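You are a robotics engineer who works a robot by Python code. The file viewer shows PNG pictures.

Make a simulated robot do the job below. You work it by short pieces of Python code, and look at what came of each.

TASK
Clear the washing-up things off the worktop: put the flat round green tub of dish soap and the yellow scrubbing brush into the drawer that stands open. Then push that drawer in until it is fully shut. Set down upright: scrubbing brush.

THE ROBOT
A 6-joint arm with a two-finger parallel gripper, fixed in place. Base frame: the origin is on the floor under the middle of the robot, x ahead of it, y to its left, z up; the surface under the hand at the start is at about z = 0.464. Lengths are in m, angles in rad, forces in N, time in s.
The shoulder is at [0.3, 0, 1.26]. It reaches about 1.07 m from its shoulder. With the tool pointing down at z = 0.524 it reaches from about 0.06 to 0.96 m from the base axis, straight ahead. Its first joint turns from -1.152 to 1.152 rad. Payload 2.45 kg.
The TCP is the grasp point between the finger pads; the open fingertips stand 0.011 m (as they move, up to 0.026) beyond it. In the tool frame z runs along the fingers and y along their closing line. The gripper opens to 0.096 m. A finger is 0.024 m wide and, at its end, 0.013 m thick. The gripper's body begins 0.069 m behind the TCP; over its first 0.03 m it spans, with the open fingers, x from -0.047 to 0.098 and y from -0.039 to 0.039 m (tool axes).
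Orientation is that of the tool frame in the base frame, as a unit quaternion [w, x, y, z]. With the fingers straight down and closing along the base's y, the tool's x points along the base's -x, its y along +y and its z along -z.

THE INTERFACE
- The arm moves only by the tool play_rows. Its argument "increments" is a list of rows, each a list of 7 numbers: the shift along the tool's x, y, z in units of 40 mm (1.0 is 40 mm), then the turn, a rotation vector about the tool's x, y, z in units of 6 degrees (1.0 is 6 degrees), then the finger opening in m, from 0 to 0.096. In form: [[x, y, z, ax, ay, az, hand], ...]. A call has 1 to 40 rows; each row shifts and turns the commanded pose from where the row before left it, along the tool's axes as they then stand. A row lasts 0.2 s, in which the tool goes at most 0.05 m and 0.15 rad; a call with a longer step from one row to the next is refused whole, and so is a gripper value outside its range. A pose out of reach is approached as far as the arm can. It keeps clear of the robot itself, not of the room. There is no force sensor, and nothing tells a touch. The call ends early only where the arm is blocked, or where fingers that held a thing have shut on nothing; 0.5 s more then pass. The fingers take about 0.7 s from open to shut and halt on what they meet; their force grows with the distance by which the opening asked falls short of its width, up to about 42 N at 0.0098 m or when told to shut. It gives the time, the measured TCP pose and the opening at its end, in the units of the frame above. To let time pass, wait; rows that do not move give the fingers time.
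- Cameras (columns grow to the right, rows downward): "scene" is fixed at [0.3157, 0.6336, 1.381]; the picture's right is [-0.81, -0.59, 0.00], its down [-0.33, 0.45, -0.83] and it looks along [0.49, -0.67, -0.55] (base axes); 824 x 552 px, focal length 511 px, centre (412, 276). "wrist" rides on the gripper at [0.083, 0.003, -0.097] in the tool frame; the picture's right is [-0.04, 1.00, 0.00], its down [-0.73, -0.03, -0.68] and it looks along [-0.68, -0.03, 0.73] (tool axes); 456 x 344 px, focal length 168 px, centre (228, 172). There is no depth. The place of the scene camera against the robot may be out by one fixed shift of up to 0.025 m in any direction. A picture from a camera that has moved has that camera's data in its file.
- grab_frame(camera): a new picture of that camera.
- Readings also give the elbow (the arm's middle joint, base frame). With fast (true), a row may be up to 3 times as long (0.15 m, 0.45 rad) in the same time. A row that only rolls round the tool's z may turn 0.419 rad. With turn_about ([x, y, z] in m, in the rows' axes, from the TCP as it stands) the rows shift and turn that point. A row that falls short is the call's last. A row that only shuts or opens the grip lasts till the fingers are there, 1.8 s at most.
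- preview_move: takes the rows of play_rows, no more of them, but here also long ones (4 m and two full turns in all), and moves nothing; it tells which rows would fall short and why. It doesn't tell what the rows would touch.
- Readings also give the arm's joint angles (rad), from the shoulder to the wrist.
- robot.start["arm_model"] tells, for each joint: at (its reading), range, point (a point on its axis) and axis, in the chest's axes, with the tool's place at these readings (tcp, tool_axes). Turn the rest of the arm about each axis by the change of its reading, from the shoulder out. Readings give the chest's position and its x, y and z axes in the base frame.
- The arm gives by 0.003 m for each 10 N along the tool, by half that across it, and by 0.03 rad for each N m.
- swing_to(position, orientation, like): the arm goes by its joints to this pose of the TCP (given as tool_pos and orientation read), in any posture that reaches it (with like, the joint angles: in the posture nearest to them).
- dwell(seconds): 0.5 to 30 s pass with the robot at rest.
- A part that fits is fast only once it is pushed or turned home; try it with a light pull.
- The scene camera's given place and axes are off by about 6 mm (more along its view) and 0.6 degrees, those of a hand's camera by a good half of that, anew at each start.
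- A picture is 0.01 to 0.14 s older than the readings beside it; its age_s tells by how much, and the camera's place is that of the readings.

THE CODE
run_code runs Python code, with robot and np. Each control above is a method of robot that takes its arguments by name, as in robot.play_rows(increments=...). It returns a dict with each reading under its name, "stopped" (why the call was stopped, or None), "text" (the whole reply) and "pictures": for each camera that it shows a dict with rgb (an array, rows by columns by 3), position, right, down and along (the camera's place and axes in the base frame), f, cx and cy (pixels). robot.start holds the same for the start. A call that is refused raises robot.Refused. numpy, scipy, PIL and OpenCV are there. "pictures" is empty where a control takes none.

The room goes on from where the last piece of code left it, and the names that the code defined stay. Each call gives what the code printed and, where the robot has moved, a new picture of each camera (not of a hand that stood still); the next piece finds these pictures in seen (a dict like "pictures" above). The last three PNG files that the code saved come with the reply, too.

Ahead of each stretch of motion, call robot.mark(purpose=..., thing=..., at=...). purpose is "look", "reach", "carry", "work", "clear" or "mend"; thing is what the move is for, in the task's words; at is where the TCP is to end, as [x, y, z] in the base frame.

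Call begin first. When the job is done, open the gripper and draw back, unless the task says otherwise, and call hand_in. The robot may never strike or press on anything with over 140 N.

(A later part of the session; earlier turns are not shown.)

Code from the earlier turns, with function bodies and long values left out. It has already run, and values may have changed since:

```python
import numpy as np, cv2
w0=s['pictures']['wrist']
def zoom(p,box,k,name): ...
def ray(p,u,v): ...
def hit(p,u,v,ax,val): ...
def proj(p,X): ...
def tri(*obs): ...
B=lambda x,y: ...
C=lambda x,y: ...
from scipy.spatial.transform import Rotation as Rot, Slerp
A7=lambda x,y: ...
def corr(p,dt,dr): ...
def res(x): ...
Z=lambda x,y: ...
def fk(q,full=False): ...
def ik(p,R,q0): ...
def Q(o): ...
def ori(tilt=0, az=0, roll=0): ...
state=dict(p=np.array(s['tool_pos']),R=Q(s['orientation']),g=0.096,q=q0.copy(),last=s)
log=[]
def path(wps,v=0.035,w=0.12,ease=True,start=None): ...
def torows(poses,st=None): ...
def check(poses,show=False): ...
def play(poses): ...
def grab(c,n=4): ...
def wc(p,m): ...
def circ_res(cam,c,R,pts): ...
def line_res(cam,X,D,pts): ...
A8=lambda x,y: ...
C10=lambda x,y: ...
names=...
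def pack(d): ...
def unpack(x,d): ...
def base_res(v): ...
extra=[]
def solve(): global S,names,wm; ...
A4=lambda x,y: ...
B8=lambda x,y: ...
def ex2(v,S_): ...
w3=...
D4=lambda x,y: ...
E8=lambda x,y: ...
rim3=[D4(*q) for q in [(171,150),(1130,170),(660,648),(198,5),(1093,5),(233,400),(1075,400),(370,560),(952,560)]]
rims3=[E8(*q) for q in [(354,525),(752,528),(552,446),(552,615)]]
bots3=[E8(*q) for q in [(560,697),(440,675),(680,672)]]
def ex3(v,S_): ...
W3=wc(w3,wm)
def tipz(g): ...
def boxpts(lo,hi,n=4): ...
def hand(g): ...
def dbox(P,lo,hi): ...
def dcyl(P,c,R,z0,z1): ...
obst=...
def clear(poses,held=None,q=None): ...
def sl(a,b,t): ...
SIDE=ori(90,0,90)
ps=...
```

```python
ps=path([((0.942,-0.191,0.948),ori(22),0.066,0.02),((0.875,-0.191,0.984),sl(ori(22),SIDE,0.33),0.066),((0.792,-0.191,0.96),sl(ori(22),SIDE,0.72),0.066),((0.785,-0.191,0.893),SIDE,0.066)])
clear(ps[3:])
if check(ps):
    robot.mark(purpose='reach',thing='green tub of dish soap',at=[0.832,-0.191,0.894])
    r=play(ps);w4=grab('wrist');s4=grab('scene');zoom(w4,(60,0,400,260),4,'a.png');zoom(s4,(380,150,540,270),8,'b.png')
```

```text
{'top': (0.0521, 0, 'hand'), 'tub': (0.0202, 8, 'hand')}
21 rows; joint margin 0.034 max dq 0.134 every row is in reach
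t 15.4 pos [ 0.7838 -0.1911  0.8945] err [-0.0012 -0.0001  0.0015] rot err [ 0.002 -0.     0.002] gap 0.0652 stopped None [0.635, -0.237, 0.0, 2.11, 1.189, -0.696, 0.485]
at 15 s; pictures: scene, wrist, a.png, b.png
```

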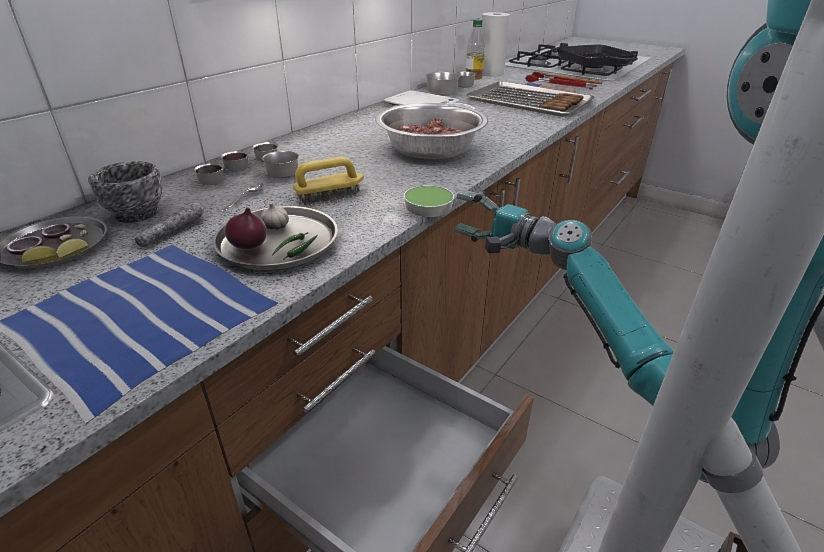

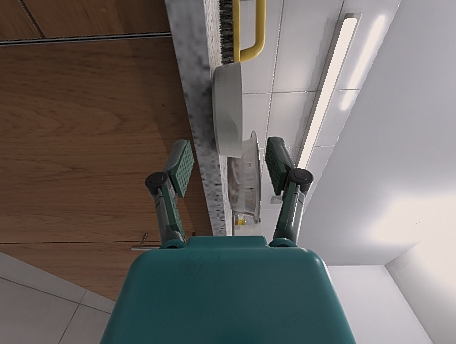

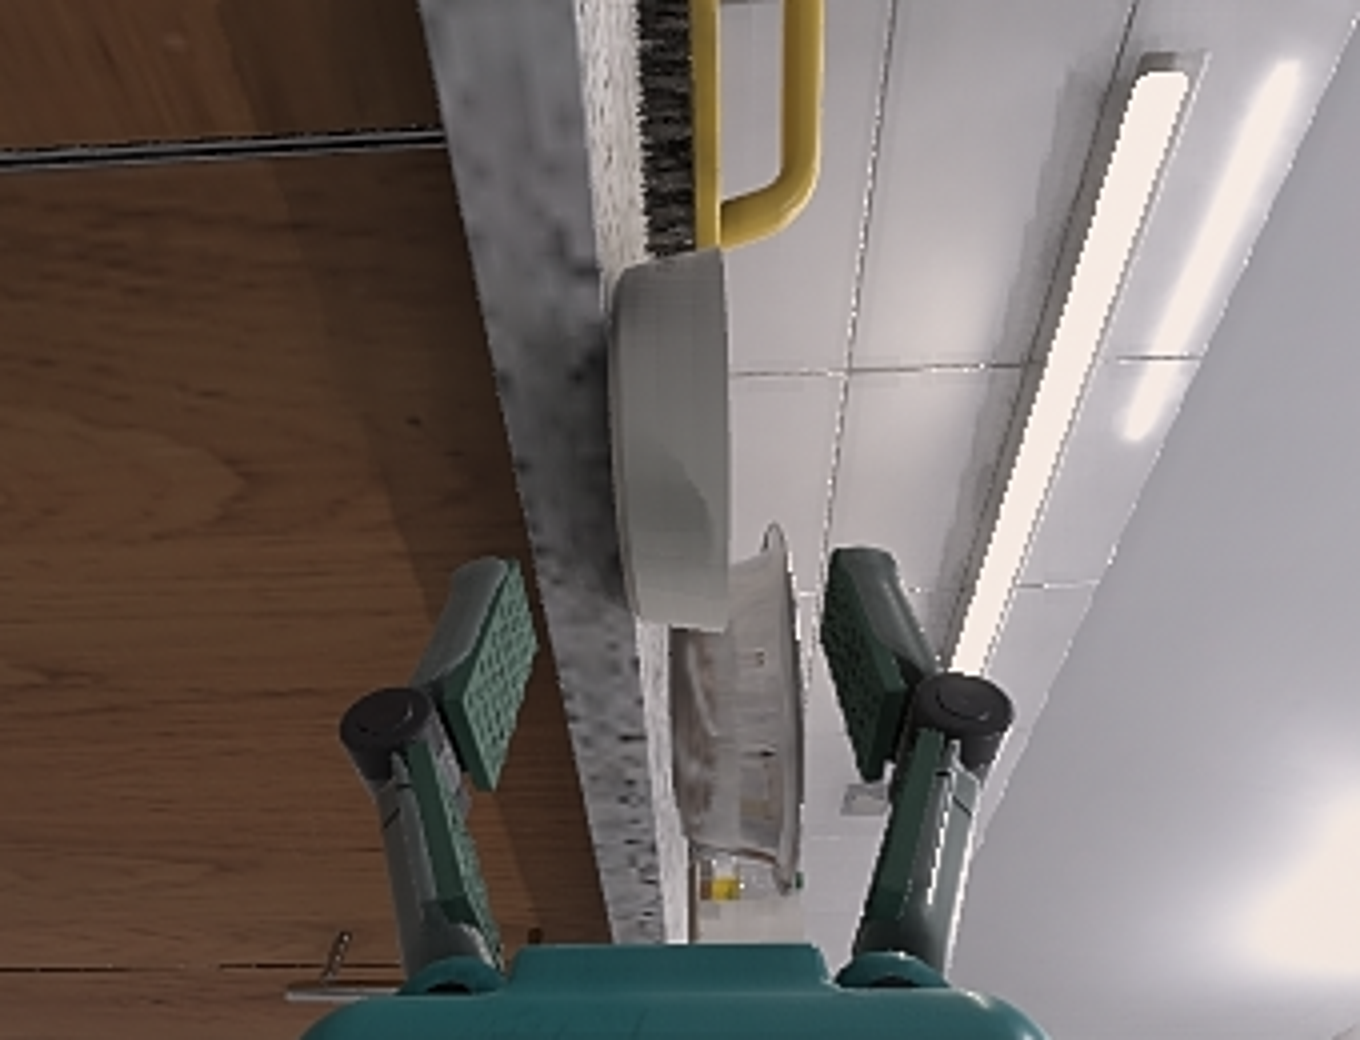

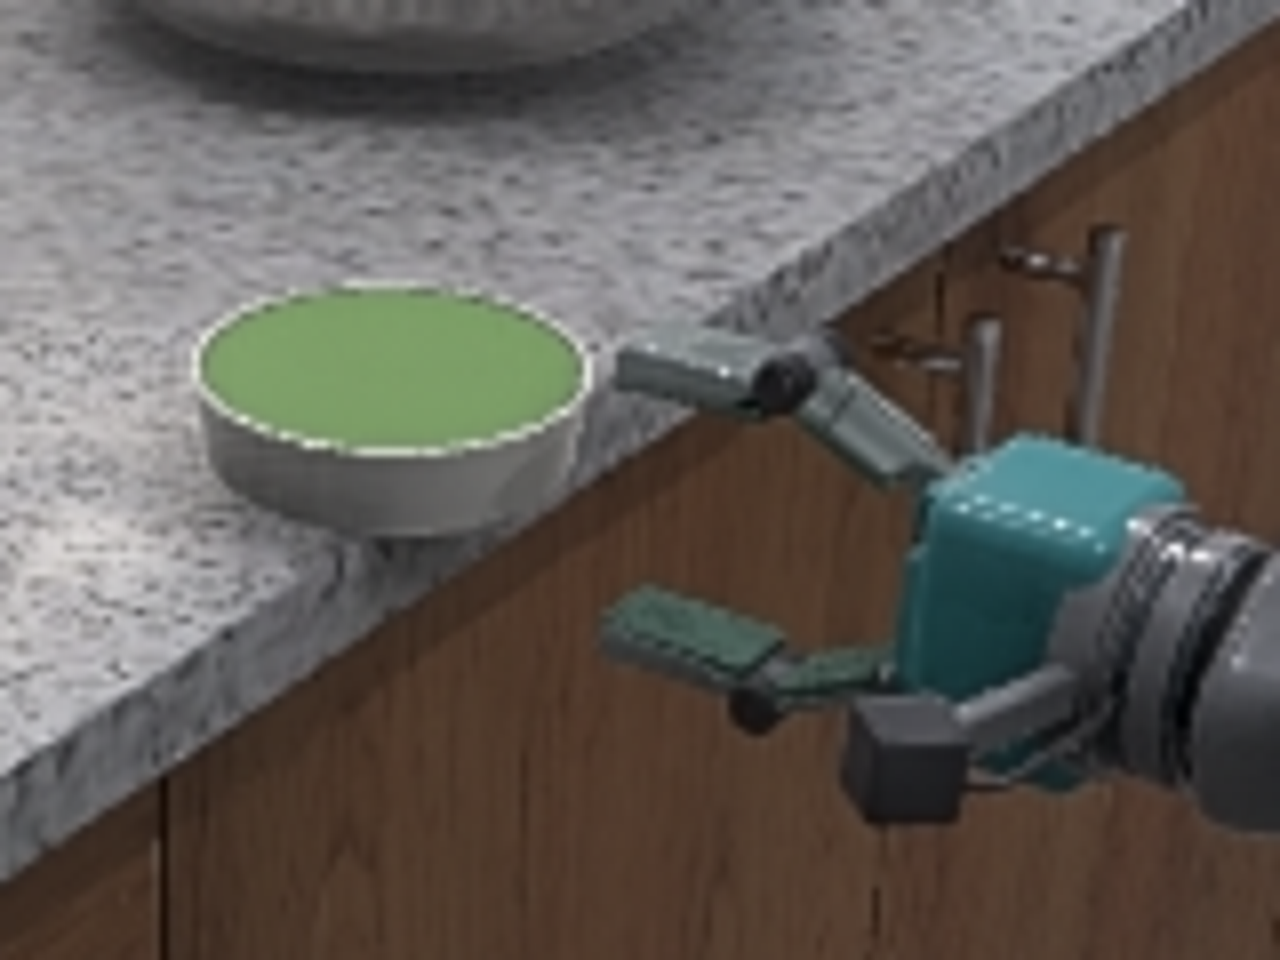

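```python
F8=lambda x,y:np.array((380+x/8,150+y/8))
T4=(np.array(log[-1]['tool_pos']),Q(log[-1]['orientation']))
def ex4(v,S_):
    t=[*v['tub2'],v['tub'][2]];R=v['tub'][3];W=wc(w4,v['wm']);e=v['edge']
    a=np.linspace(0,2*np.pi,721);uv=proj(W,np.c_[t[0]+R*np.cos(a),t[1]+R*np.sin(a),np.full_like(a,t[2])])
    r=[(uv[:,1].min()-248/4)/0.7,(uv[:,1].max()-632/4)/0.7,(uv[:,0].max()-(60+731/4))/0.5,
      line_res(W,[e[0]+0.001,0,e[1]-0.001],[0,1,0],[D4(577,20),D4(657,900)])/0.7,line_res(W,[e[0],0,e[2]],[0,1,0],[D4(422,20),D4(604,900)])/0.7]
    tp=v['tip'][0]+0.002
    for X,q in [((-0.012,-0.0326,tp),F8(645,585)),((0.012,-0.0326,tp),F8(600,622))]:
        r.append((proj(S_,T4[0]+T4[1].apply(X))-q)/1.0)
    for X,q in [((-0.012,-0.0326,tp),D4(538,642)),((0.012,-0.0326,tp),D4(517,560)),((-0.012,0.0326,tp),D4(819,636)),((0.012,0.0326,tp),D4(832,550))]:
        r.append((proj(W,T4[0]+T4[1].apply(X))-q)/1.5)
    return r
extra.append(ex4);solve()
W4=wc(w4,wm)
print('pad corners in tool',[T4[1].inv().apply(hit(W4,*D4(*q),2,T4[0][2]+sg*0.0326)-T4[0]) for q,sg in [((538,642),-1),((517,560),-1),((819,636),1),((832,550),1),((463,705),-1),((492,790),-1)]])
def hitplane(p,u,v,X,n):
    o,d=ray(p,u,v);return o+d*((np.array(X)-o)@n)/(d@n)
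nb=np.array([0.882,-0.471,0]);Xb=[1.099,-0.1076,0.95]
print('handle under/top',hitplane(W4,*D4(784,60),Xb,nb),hitplane(W4,*D4(824,60),Xb,nb),'base top',hitplane(W4,*D4(719,60),Xb,nb))
```

```text
cost 32.54113070522726 159 max 2.458329106786562 8
cs [ 0.0039  0.022  -0.0059 -0.0029  0.0056 -0.0053] +- [0.0038 0.0038 0.0027 0.0031 0.0032 0.0032]
wm [-0.0006  0.0012 -0.0049  0.0053 -0.0028 -0.0018] +- [0.0006 0.0006 0.001  0.0027 0.0022 0.0021]
zf [0.4632] +- [0.0025]
tub [ 0.9604 -0.192   0.9077  0.0536] +- [0.0008 0.0005 0.0006 0.0003]
rb [0.0464] +- [0.0008]
edge [0.861  0.8799 0.85  ] +- [0.0009 0.0007 0.0008]
tip [0.0186] +- [0.0008]
xc [0.9012] +- [0.0015]
xw [1.4886] +- [0.016]
tub2 [ 0.881  -0.1921] +- [0.0008 0.0005]
pad corners in tool [array([-0.0108, -0.0326,  0.0214]), array([ 0.0123, -0.0326,  0.0197]), array([-0.0122,  0.0326,  0.0222]), array([0.0115, 0.0326, 0.0207]), array([ 0.0145, -0.0326, -0.026 ]), array([-0.0059, -0.0326, -0.0263])]
handle under/top [ 1.1013 -0.1033  0.947 ] [ 1.1009 -0.1041  0.9651] base top [ 1.102  -0.102   0.9176]
at 15 s; pictures: none, as the robot has not moved
```

```python
ps=path([((0.8332,-0.192,0.8928),SIDE,0.05)],v=0.014)
ps.append((ps[-1][0],SIDE,0.015))
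if check(ps):
    r=play(ps)
    if not r['stopped'] and r['finger_gap']>0.02:
        robot.mark(purpose='carry',thing='green tub of dish soap',at=[0.79,0.03,0.52])
        r=play(path([((0.831,-0.192,0.915),SIDE,0.015)],v=0.01))
    w5=grab('wrist');s5=grab('scene');zoom(w5,(60,0,400,260),4,'a.png');zoom(s5,(380,150,540,270),8,'b.png')
```

```text
7 rows; joint margin 0.47 max dq 0.023 every row is in reach
t 17.8 pos [ 0.8314 -0.193   0.8942] err [-0.0018 -0.001   0.0014] rot err [-0.003 -0.003  0.003] gap 0.028 stopped None [0.559, -0.145, 0.0, 2.028, 1.124, -0.632, 0.534]
t 19.3 pos [ 0.8307 -0.1925  0.9166] err [-0.0003 -0.0005  0.0016] rot err [ 0.    -0.     0.004] gap 0.028 stopped None [0.562, -0.136, 0.0, 2.079, 1.054, -0.665, 0.627]
at 19 s; pictures: scene, wrist, a.png, b.png
```

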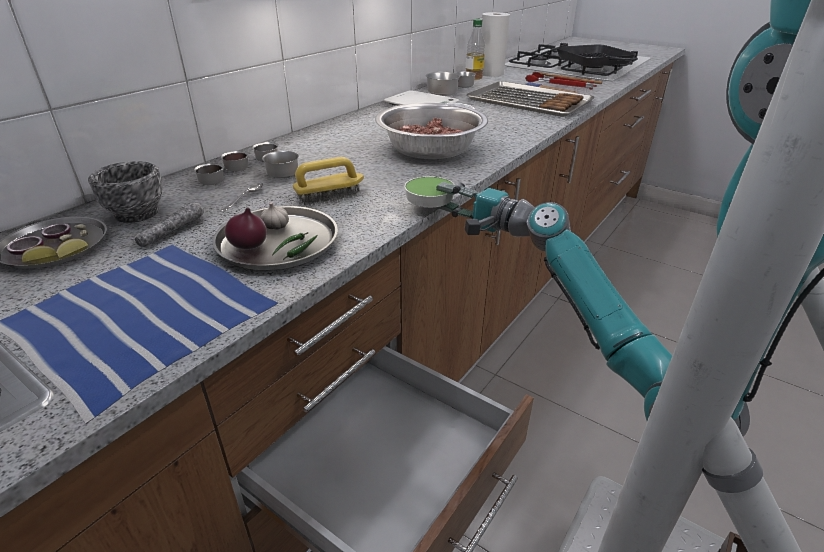

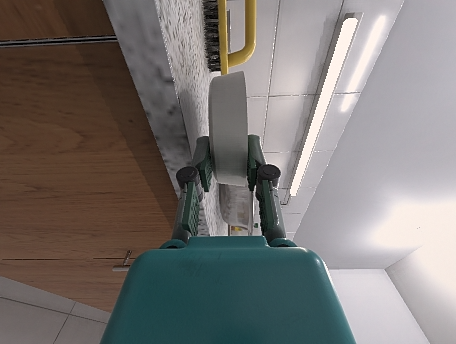

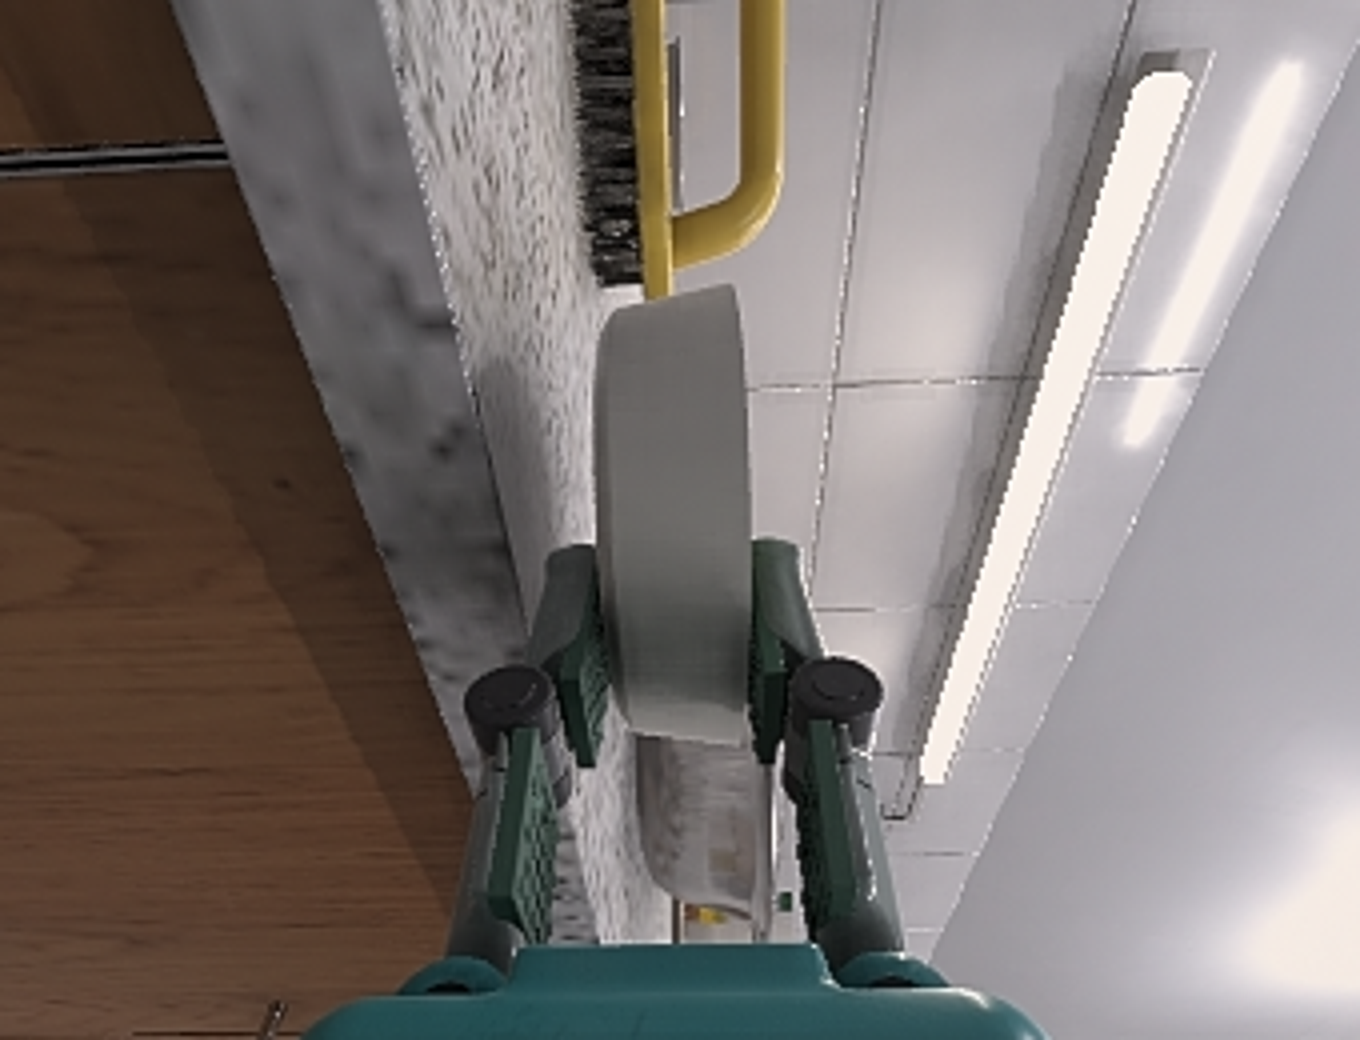

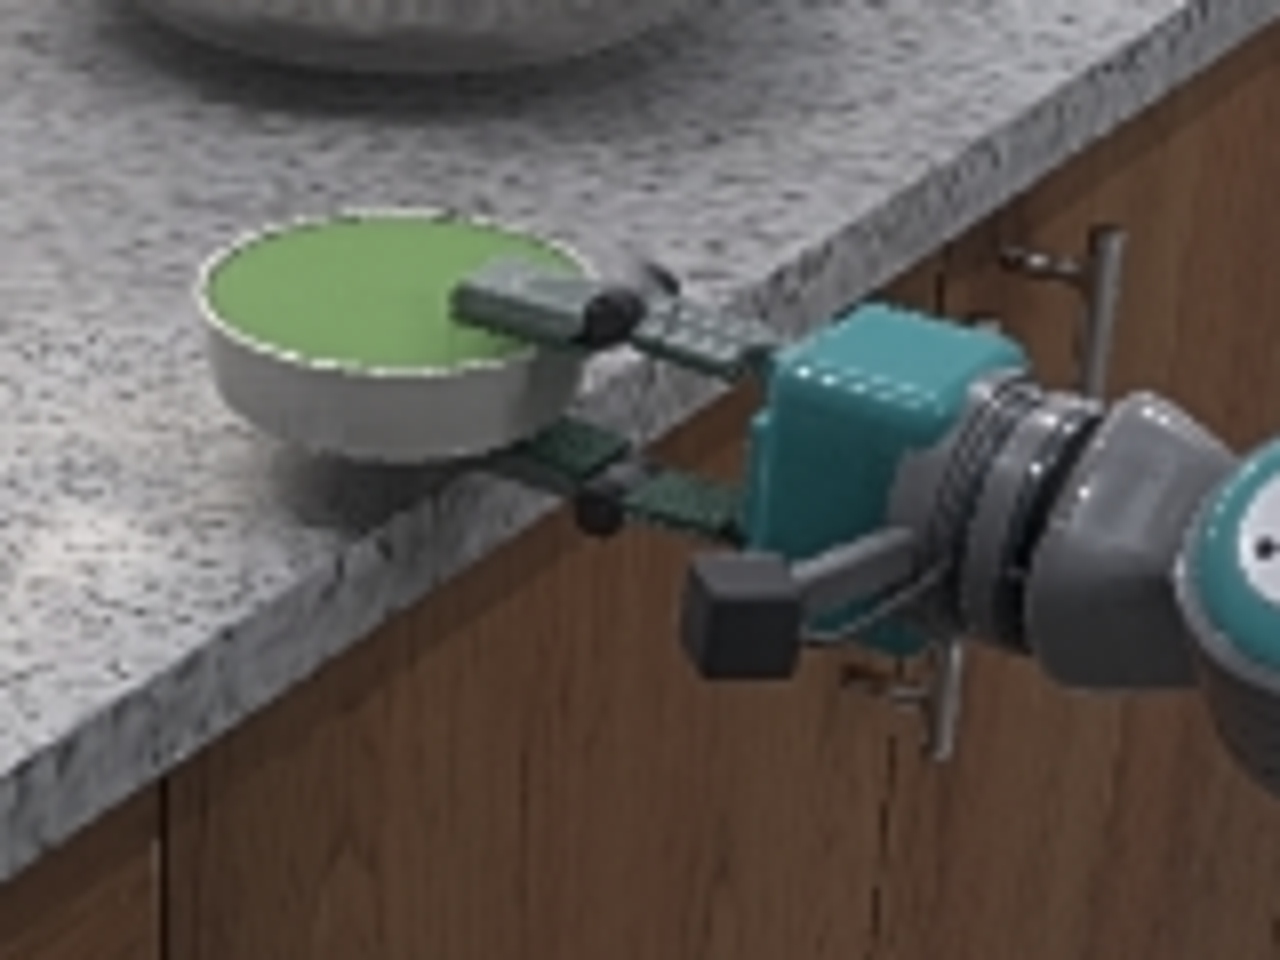

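```python
obst.pop('tub',None)
a=np.linspace(0,2*np.pi,24,endpoint=False)
TUB=np.vstack([np.c_[R_*np.sin(a),np.full(24,y_),0.0496+R_*np.cos(a)] for R_,y_ in((0.0537,0.014),(0.048,-0.014))])
AZ=38
ps=path([((0.765,-0.16,0.917),ori(90,5,90),0.015),((0.725,-0.07,0.86),ori(88,15,90),0.015),((0.722,0.09,0.69),ori(76,32,90),0.015),((0.745,0.165,0.60),ori(65,AZ,90),0.015),((0.78,0.195,0.545),ori(62,AZ,90),0.015,0.02)],v=0.03)
check(ps,True);clear(ps,TUB)
```

```text
[ 0.8202 -0.1889  0.9157] [ 0.5689 -0.1583  0.      2.0911  1.0762 -0.6714  0.6041] 0.0 0.475 0.015
[ 0.7996 -0.1814  0.9166] [ 0.5954 -0.2004  0.      2.1306  1.1226 -0.7103  0.567 ] 0.0 0.435 0.015
[ 0.774  -0.1677  0.917 ] [ 0.6253 -0.2561  0.      2.179   1.1795 -0.7639  0.5204] 0.0 0.387 0.015
[ 0.7573 -0.1508  0.9153] [ 0.6345 -0.299   0.      2.2101  1.22   -0.8039  0.4837] 0.0 0.356 0.015
[ 0.7432 -0.1283  0.9039] [ 0.626  -0.3472  0.      2.2186  1.2723 -0.8272  0.4216] 0.0 0.347 0.015
[ 0.7321 -0.103   0.8859] [ 0.6005 -0.3932  0.      2.2089  1.3228 -0.8362  0.3486] 0.0 0.357 0.015
[ 0.7257 -0.0781  0.8664] [ 0.5593 -0.4264  0.      2.1886  1.3539 -0.8318  0.2881] 0.0 0.377 0.015
[ 0.7245 -0.0561  0.8486] [ 0.5085 -0.4432  0.      2.1654  1.3586 -0.8171  0.2531] 0.0 0.4 0.015
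[ 0.7238 -0.0349  0.8294] [ 0.4558 -0.4542  0.      2.1363  1.3612 -0.8002  0.2205] 0.0 0.429 0.015
[ 0.7233 -0.0142  0.8087] [ 0.4017 -0.4605  0.      2.1013  1.3634 -0.7816  0.1891] 0.0 0.464 0.015
[0.7228 0.0061 0.7869] [ 0.3464 -0.4622  0.      2.0615  1.3647 -0.7612  0.1605] 0.0 0.504 0.015
[0.7225 0.026  0.7644] [ 0.2899 -0.4593  0.      2.0179  1.3644 -0.7389  0.1358] 0.0 0.548 0.015
[0.7222 0.0457 0.7416] [ 0.2324 -0.4522  0.      1.9712  1.3619 -0.7149  0.1164] 0.0 0.594 0.015
[0.7221 0.0652 0.7187] [ 0.174  -0.4413  0.      1.9226  1.3566 -0.689   0.1035] 0.0 0.643 0.015
[0.722  0.0845 0.6963] [ 0.1149 -0.4271  0.      1.873   1.3475 -0.6613  0.0983] 0.0 0.693 0.015
[0.7231 0.1043 0.6739] [ 0.0522 -0.4071  0.      1.8231  1.3195 -0.6308  0.1142] 0.0 0.743 0.015
[0.7278 0.1251 0.6504] [-0.0165 -0.3755  0.      1.7709  1.2462 -0.599   0.1737] 0.0 0.795 0.015
[0.7348 0.1447 0.6273] [-0.0805 -0.3368  0.      1.7144  1.1578 -0.5711  0.25  ] 0.0 0.851 0.015
[0.7425 0.1607 0.6064] [-0.1314 -0.2978  0.      1.6538  1.0939 -0.5437  0.3058] 0.0 0.912 0.015
[0.75   0.1722 0.5885] [-0.1671 -0.2634  0.      1.5913  1.0776 -0.5107  0.319 ] 0.0 0.95 0.015
[0.7589 0.1821 0.5723] [-0.1956 -0.227   0.      1.5274  1.0709 -0.4807  0.3242] 0.0 0.921 0.015
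[0.769  0.19   0.5577] [-0.2157 -0.1893  0.      1.4626  1.0763 -0.4546  0.3183] 0.0 0.901 0.015
[0.7762 0.1937 0.549 ] [-0.2239 -0.1643  0.      1.4196  1.0901 -0.4393  0.3047] 0.0 0.893 0.015
[0.78  0.195 0.545] [-0.2263 -0.152   0.      1.3982  1.1009 -0.4323  0.2941] 0.0 0.891 0.015
24 rows; joint margin 0.347 max dq 0.088 every row is in reach
{'top': (0.0214, 0, 'hand'), 'cab': (0.0518, 0, 'held'), 'h1': (0.0328, 10, 'held'), 'h2': (0.0337, 16, 'held'), 'floor': (0.0228, 23, 'held'), 'front': (0.0483, 23, 'hand')}
at 19 s; pictures: scene, wrist
```

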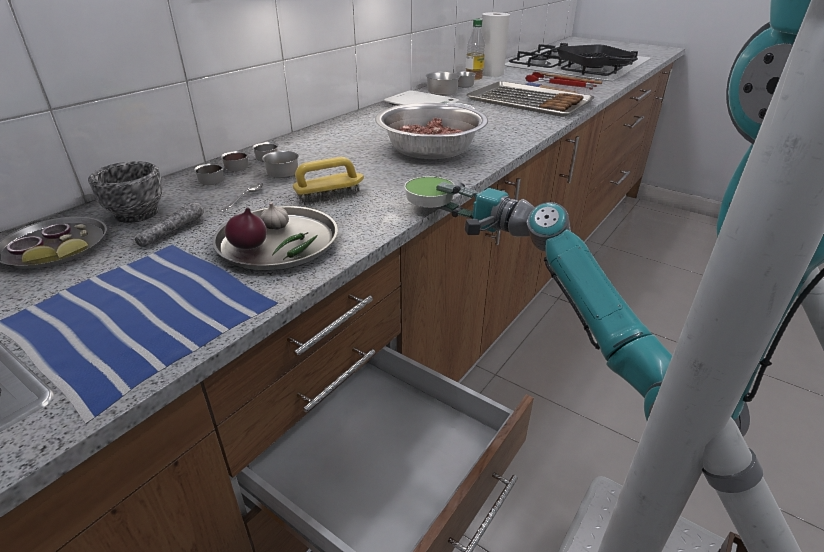

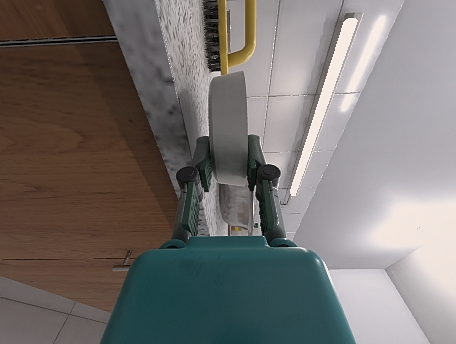

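```python
robot.mark(purpose='carry',thing='green tub of dish soap',at=[0.785,0.198,0.522])
r=play(ps);w6=grab('wrist');s6=grab('scene');zoom(w6,(0,0,456,344),3,'a.png');zoom(s6,(260,370,500,550),6,'b.png')
```

```text
t 24.6 pos [0.7802 0.1942 0.5462] err [ 0.0002 -0.0008  0.0012] rot err [ 0.0005 -0.0019  0.0059] gap 0.028 stopped None [-0.22, -0.155, 0.0, 1.41, 1.098, -0.443, 0.293]
at 25 s; pictures: scene, wrist, a.png, b.png
```

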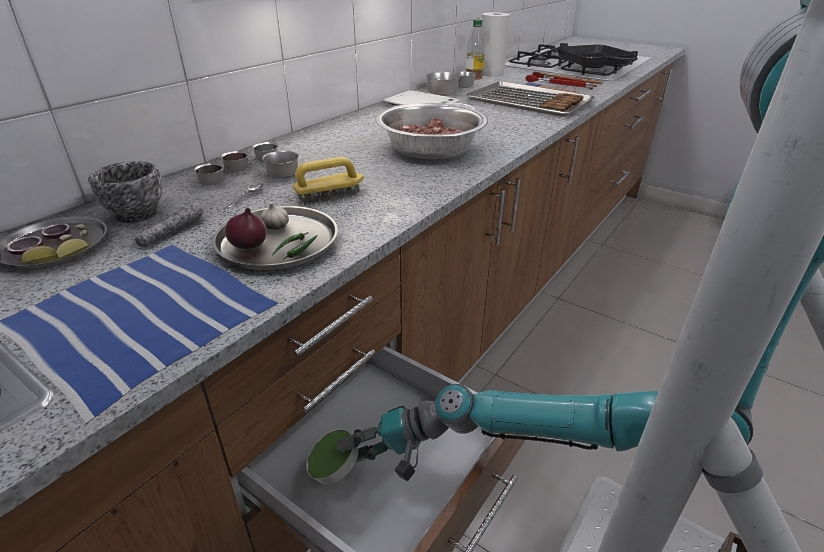

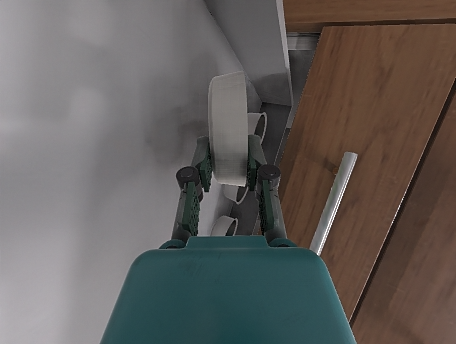

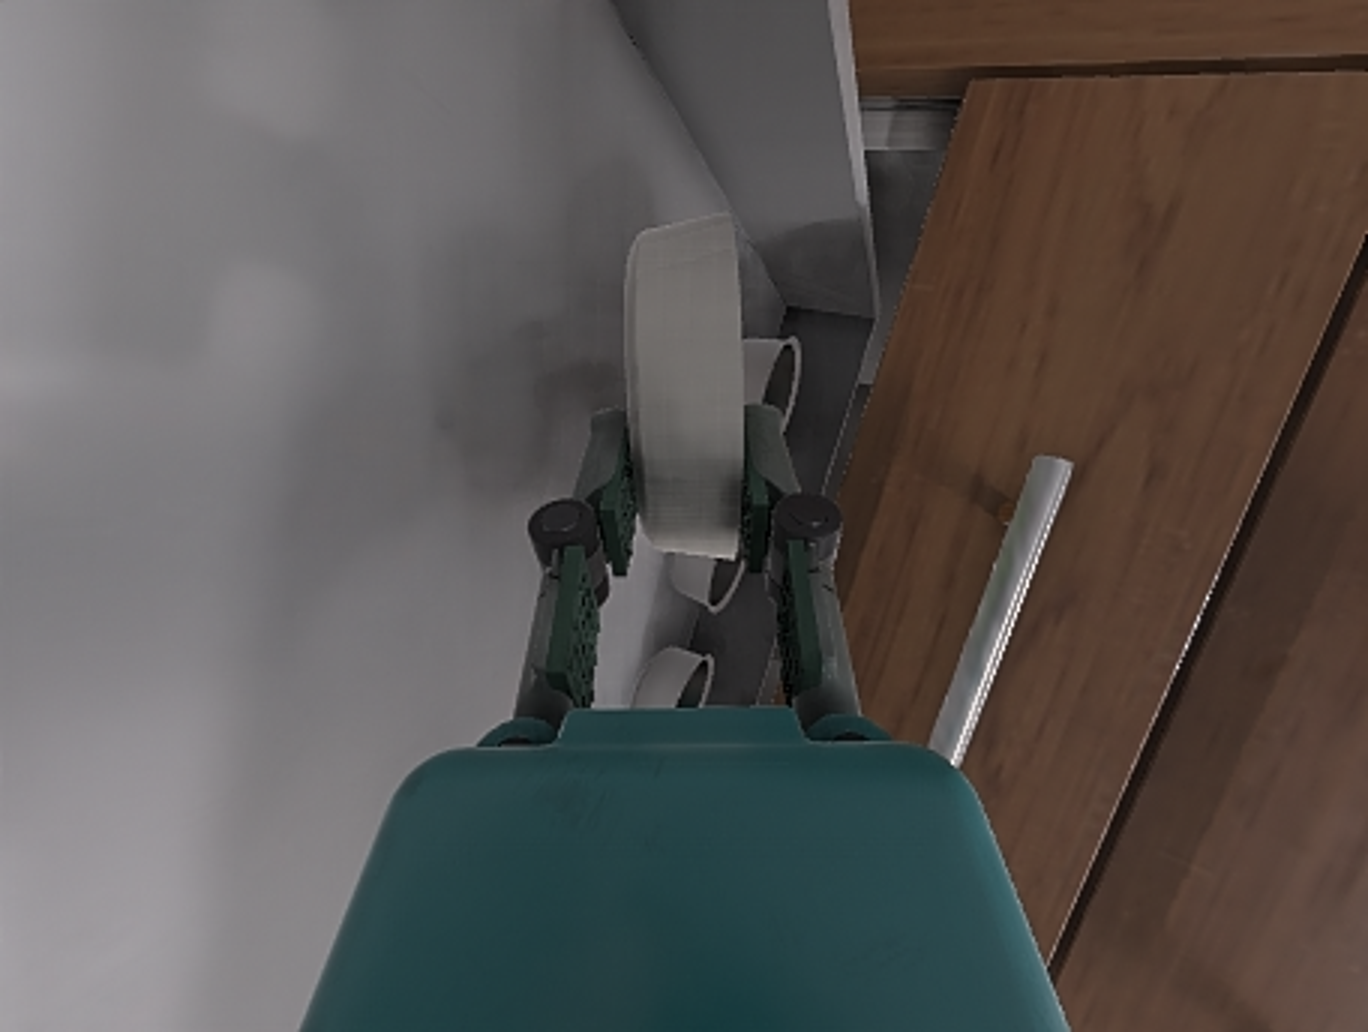

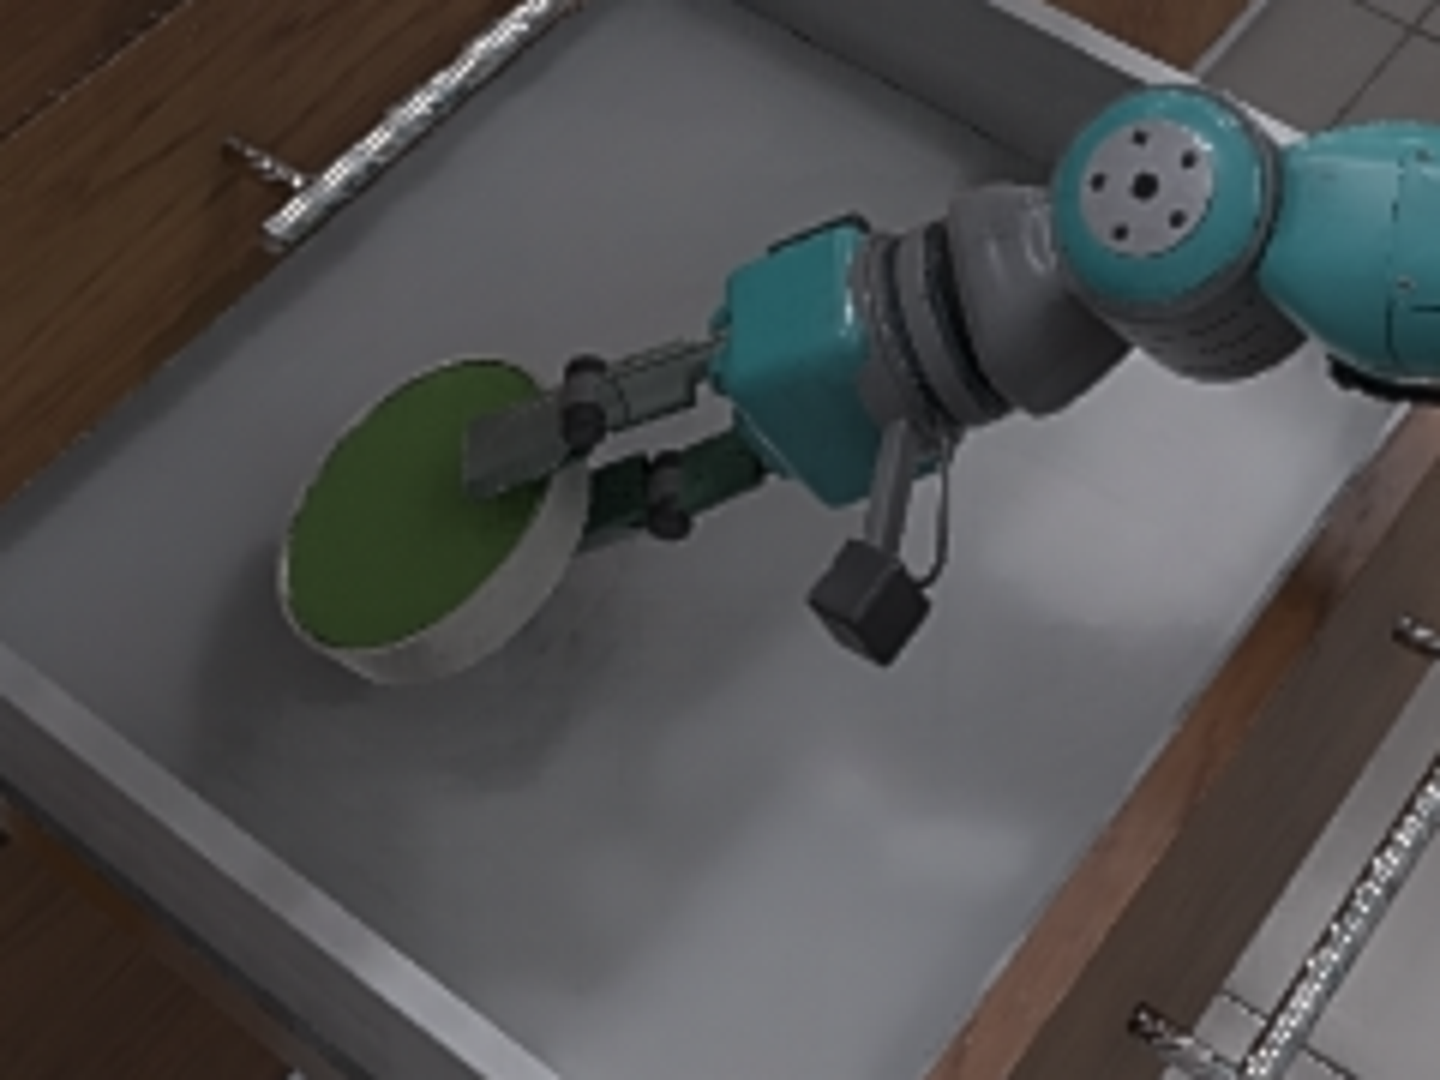

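```python
names['yl']=np.array([0.3395])
def ex6(v,S_):
    W=wc(w6,v['wm']);W0=wc(w0,v['wm']);P=v['P'].reshape(6,3);X=[0,v['yl'][0],v['zf'][0]]
    return [line_res(W,X,[1,0,0],[C(632,38),C(786,305)])/0.7,line_res(W0,X,[1,0,0],[C(1068,563),C(1366,142)])/0.7,(proj(W,P[1])-C(1053,460))/1,(proj(W,P[3])-C(970,80))/0.8]
extra.append(ex6);solve()
U=np.array([np.cos(np.radians(AZ)),np.sin(np.radians(AZ)),0])
def tipc(g): return np.array([0,-(g/2+0.013),tipz(g)])
for th in (28,26,25):
    R=ori(90-th,AZ,90);print(th,'tub low',R.apply(TUB)[:,2].min(),[(g,round(R.apply(tipc(g))[2],4)) for g in (0.06,0.066,0.07,0.075,0.08)])
```

```text
cost 35.51367680483714 167 max 2.335668168896967 8
cs [ 0.0047  0.0214 -0.0061 -0.003   0.0062 -0.0053] +- [0.0036 0.0037 0.0026 0.003  0.0031 0.0032]
wm [-0.0006  0.0009 -0.0047  0.0047 -0.0033 -0.0025] +- [0.0006 0.0006 0.0009 0.0024 0.0019 0.002 ]
zf [0.4633] +- [0.0025]
tub [ 0.9605 -0.1921  0.9075  0.0536] +- [0.0008 0.0005 0.0005 0.0003]
rb [0.0464] +- [0.0008]
edge [0.8611 0.8798 0.8499] +- [0.0009 0.0007 0.0008]
tip [0.0188] +- [0.0008]
xc [0.901] +- [0.0015]
xw [1.4895] +- [0.0157]
tub2 [ 0.8811 -0.1921] +- [0.0008 0.0005]
yl [0.3409] +- [0.0028]
28 tub low -0.05818169082792795 [(0.06, np.float64(-0.0483)), (0.066, np.float64(-0.0504)), (0.07, np.float64(-0.0517)), (0.075, np.float64(-0.0534)), (0.08, np.float64(-0.0548))]
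26 tub low -0.055368140574802306 [(0.06, np.float64(-0.0483)), (0.066, np.float64(-0.0505)), (0.07, np.float64(-0.0519)), (0.075, np.float64(-0.0536)), (0.08, np.float64(-0.0551))]
25 tub low -0.05393585136440537 [(0.06, np.float64(-0.0483)), (0.066, np.float64(-0.0505)), (0.07, np.float64(-0.0519)), (0.075, np.float64(-0.0537)), (0.08, np.float64(-0.0552))]
at 25 s; pictures: none, as the robot has not moved
```

```python
RP=ori(63,AZ,90);PP=np.array([0.785,0.197,0.5198])
ps=path([(PP,RP,0.015)],v=0.008)
ps+=[(PP,RP,g) for g in (0.031,0.045,0.06,0.074)]
clear(ps)
if check(ps):
    r=play(ps);w7=grab('wrist');s7=grab('scene');zoom(w7,(60,0,400,260),4,'a.png');zoom(s7,(260,370,500,550),6,'b.png')
```

```text
{'floor': (0.0026, 9, 'hand'), 'front': (0.0258, 5, 'hand')}
10 rows; joint margin 0.891 max dq 0.057 every row is in reach
t 27.3 pos [0.7856 0.1955 0.5209] err [ 0.0006 -0.0015  0.0011] rot err [ 0.0048 -0.0027 -0.0027] gap 0.0741 stopped None [-0.223, -0.119, 0.0, 1.292, 1.314, -0.401, 0.072]
at 27 s; pictures: scene, wrist, a.png, b.png
```

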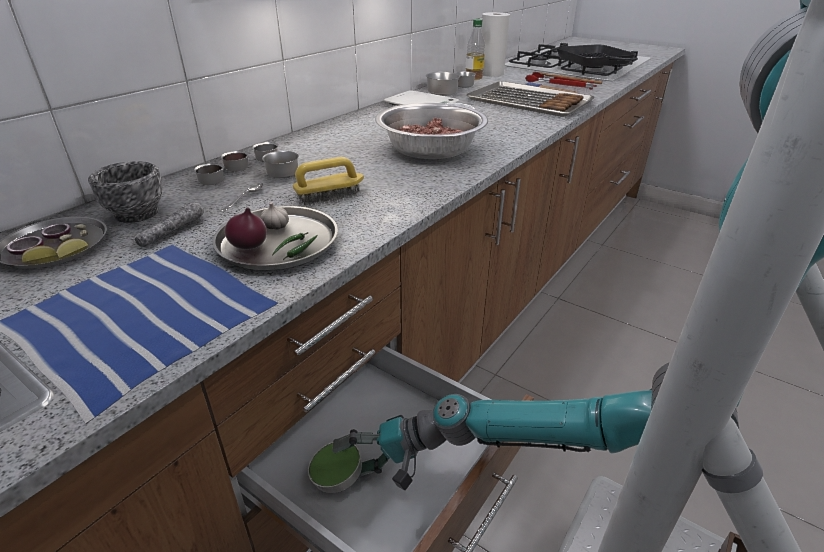

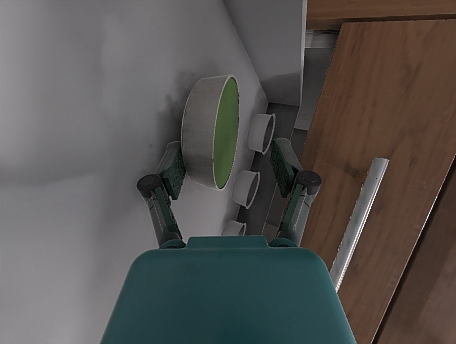

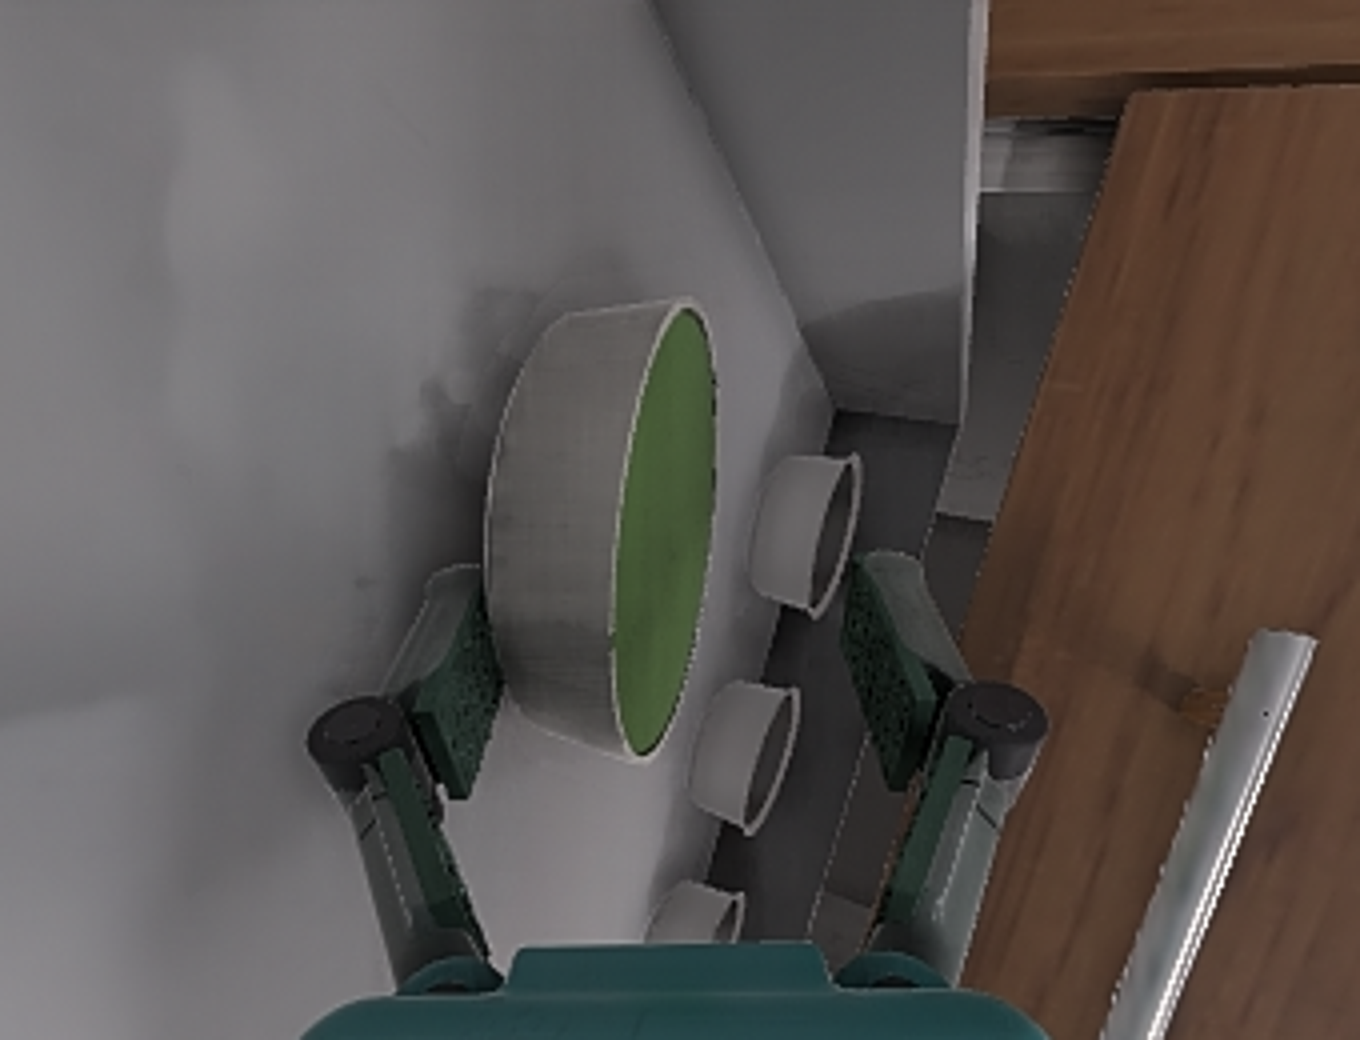

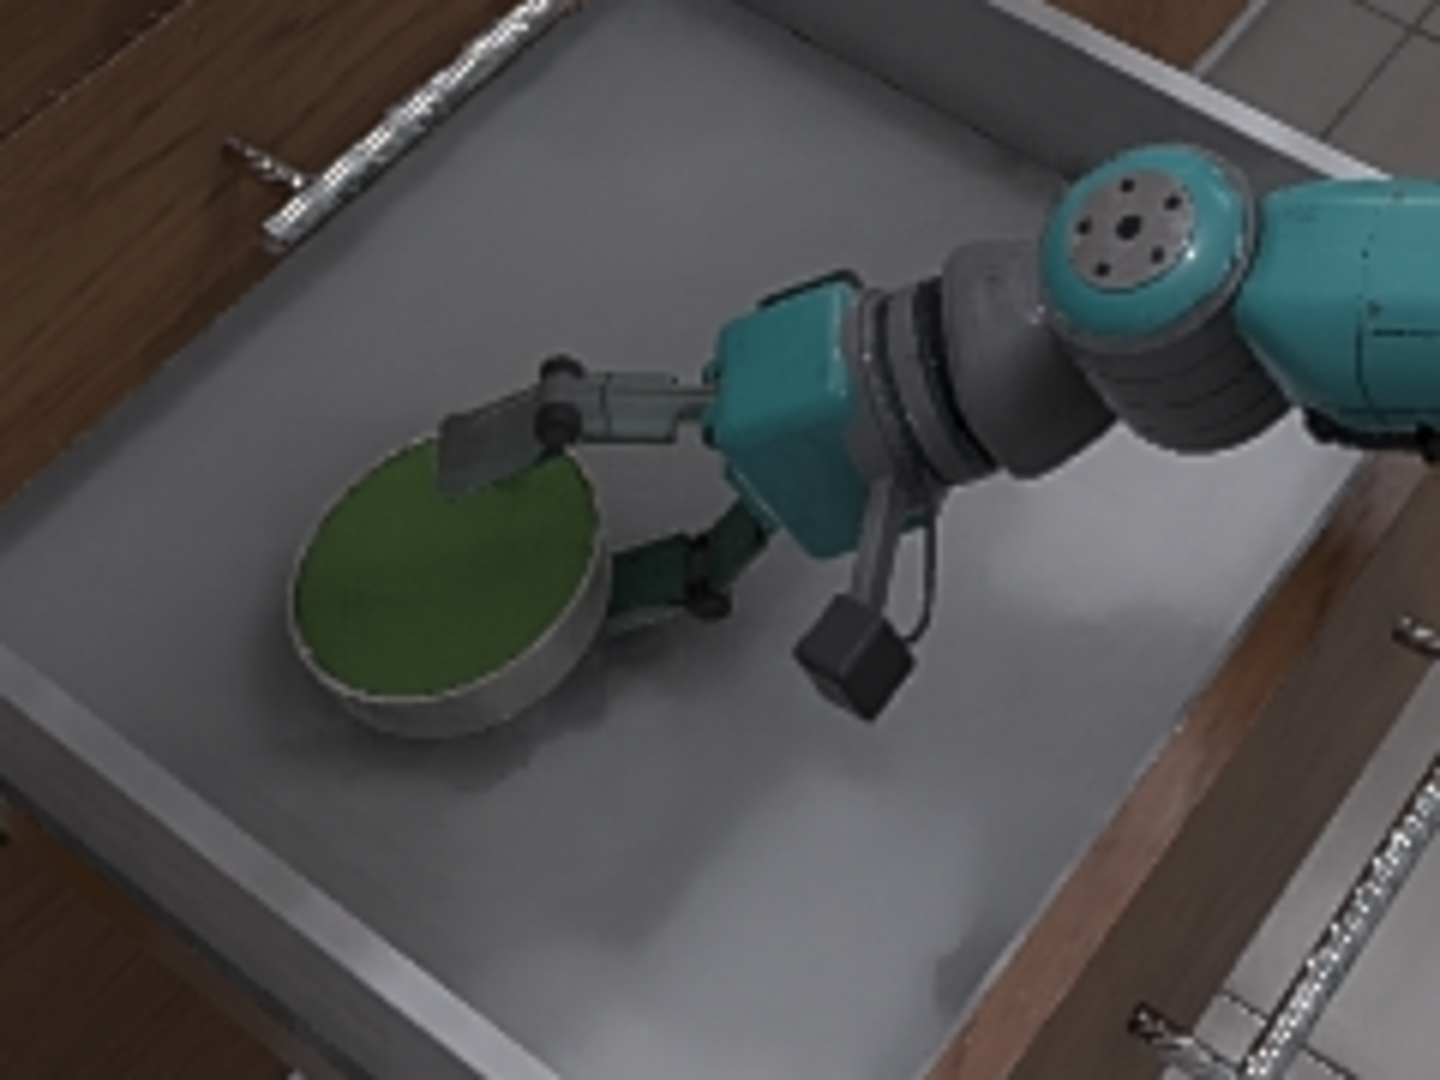

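```python
c0=PP+RP.apply(tipc(0.074));ps=[]
N=12
for i in range(1,N+1):
    t=i/N;th=27+31*np.sin(min(1,t*1.15)*np.pi/2)**1.3;R=ori(90-th,AZ,90)
    c=c0-U*0.042*t**1.3+[0,0,0.0005*t]
    ps.append((c-R.apply(tipc(0.074)),R,0.074))
clear(ps)
if check(ps):
    robot.mark(purpose='clear',thing='green tub of dish soap',at=[float(v) for v in ps[-1][0]])
    r=play(ps);w8=grab('wrist');s8=grab('scene');zoom(w8,(60,0,400,260),4,'a.png');zoom(s8,(260,370,500,550),6,'b.png')
```

```text
{'h2': (0.0586, 7, 'hand'), 'floor': (0.0027, 0, 'hand'), 'front': (0.036, 0, 'hand')}
12 rows; joint margin 0.813 max dq 0.219 every row is in reach
t 30.1 pos [0.7727 0.1868 0.5113] err [-0.0001 -0.0007  0.0016] rot err [ 0.0016 -0.0035 -0.0004] gap 0.0734 stopped None [-0.293, -0.059, 0.0, 1.445, 0.253, -0.869, 1.087]
at 30 s; pictures: scene, wrist, a.png, b.png
```

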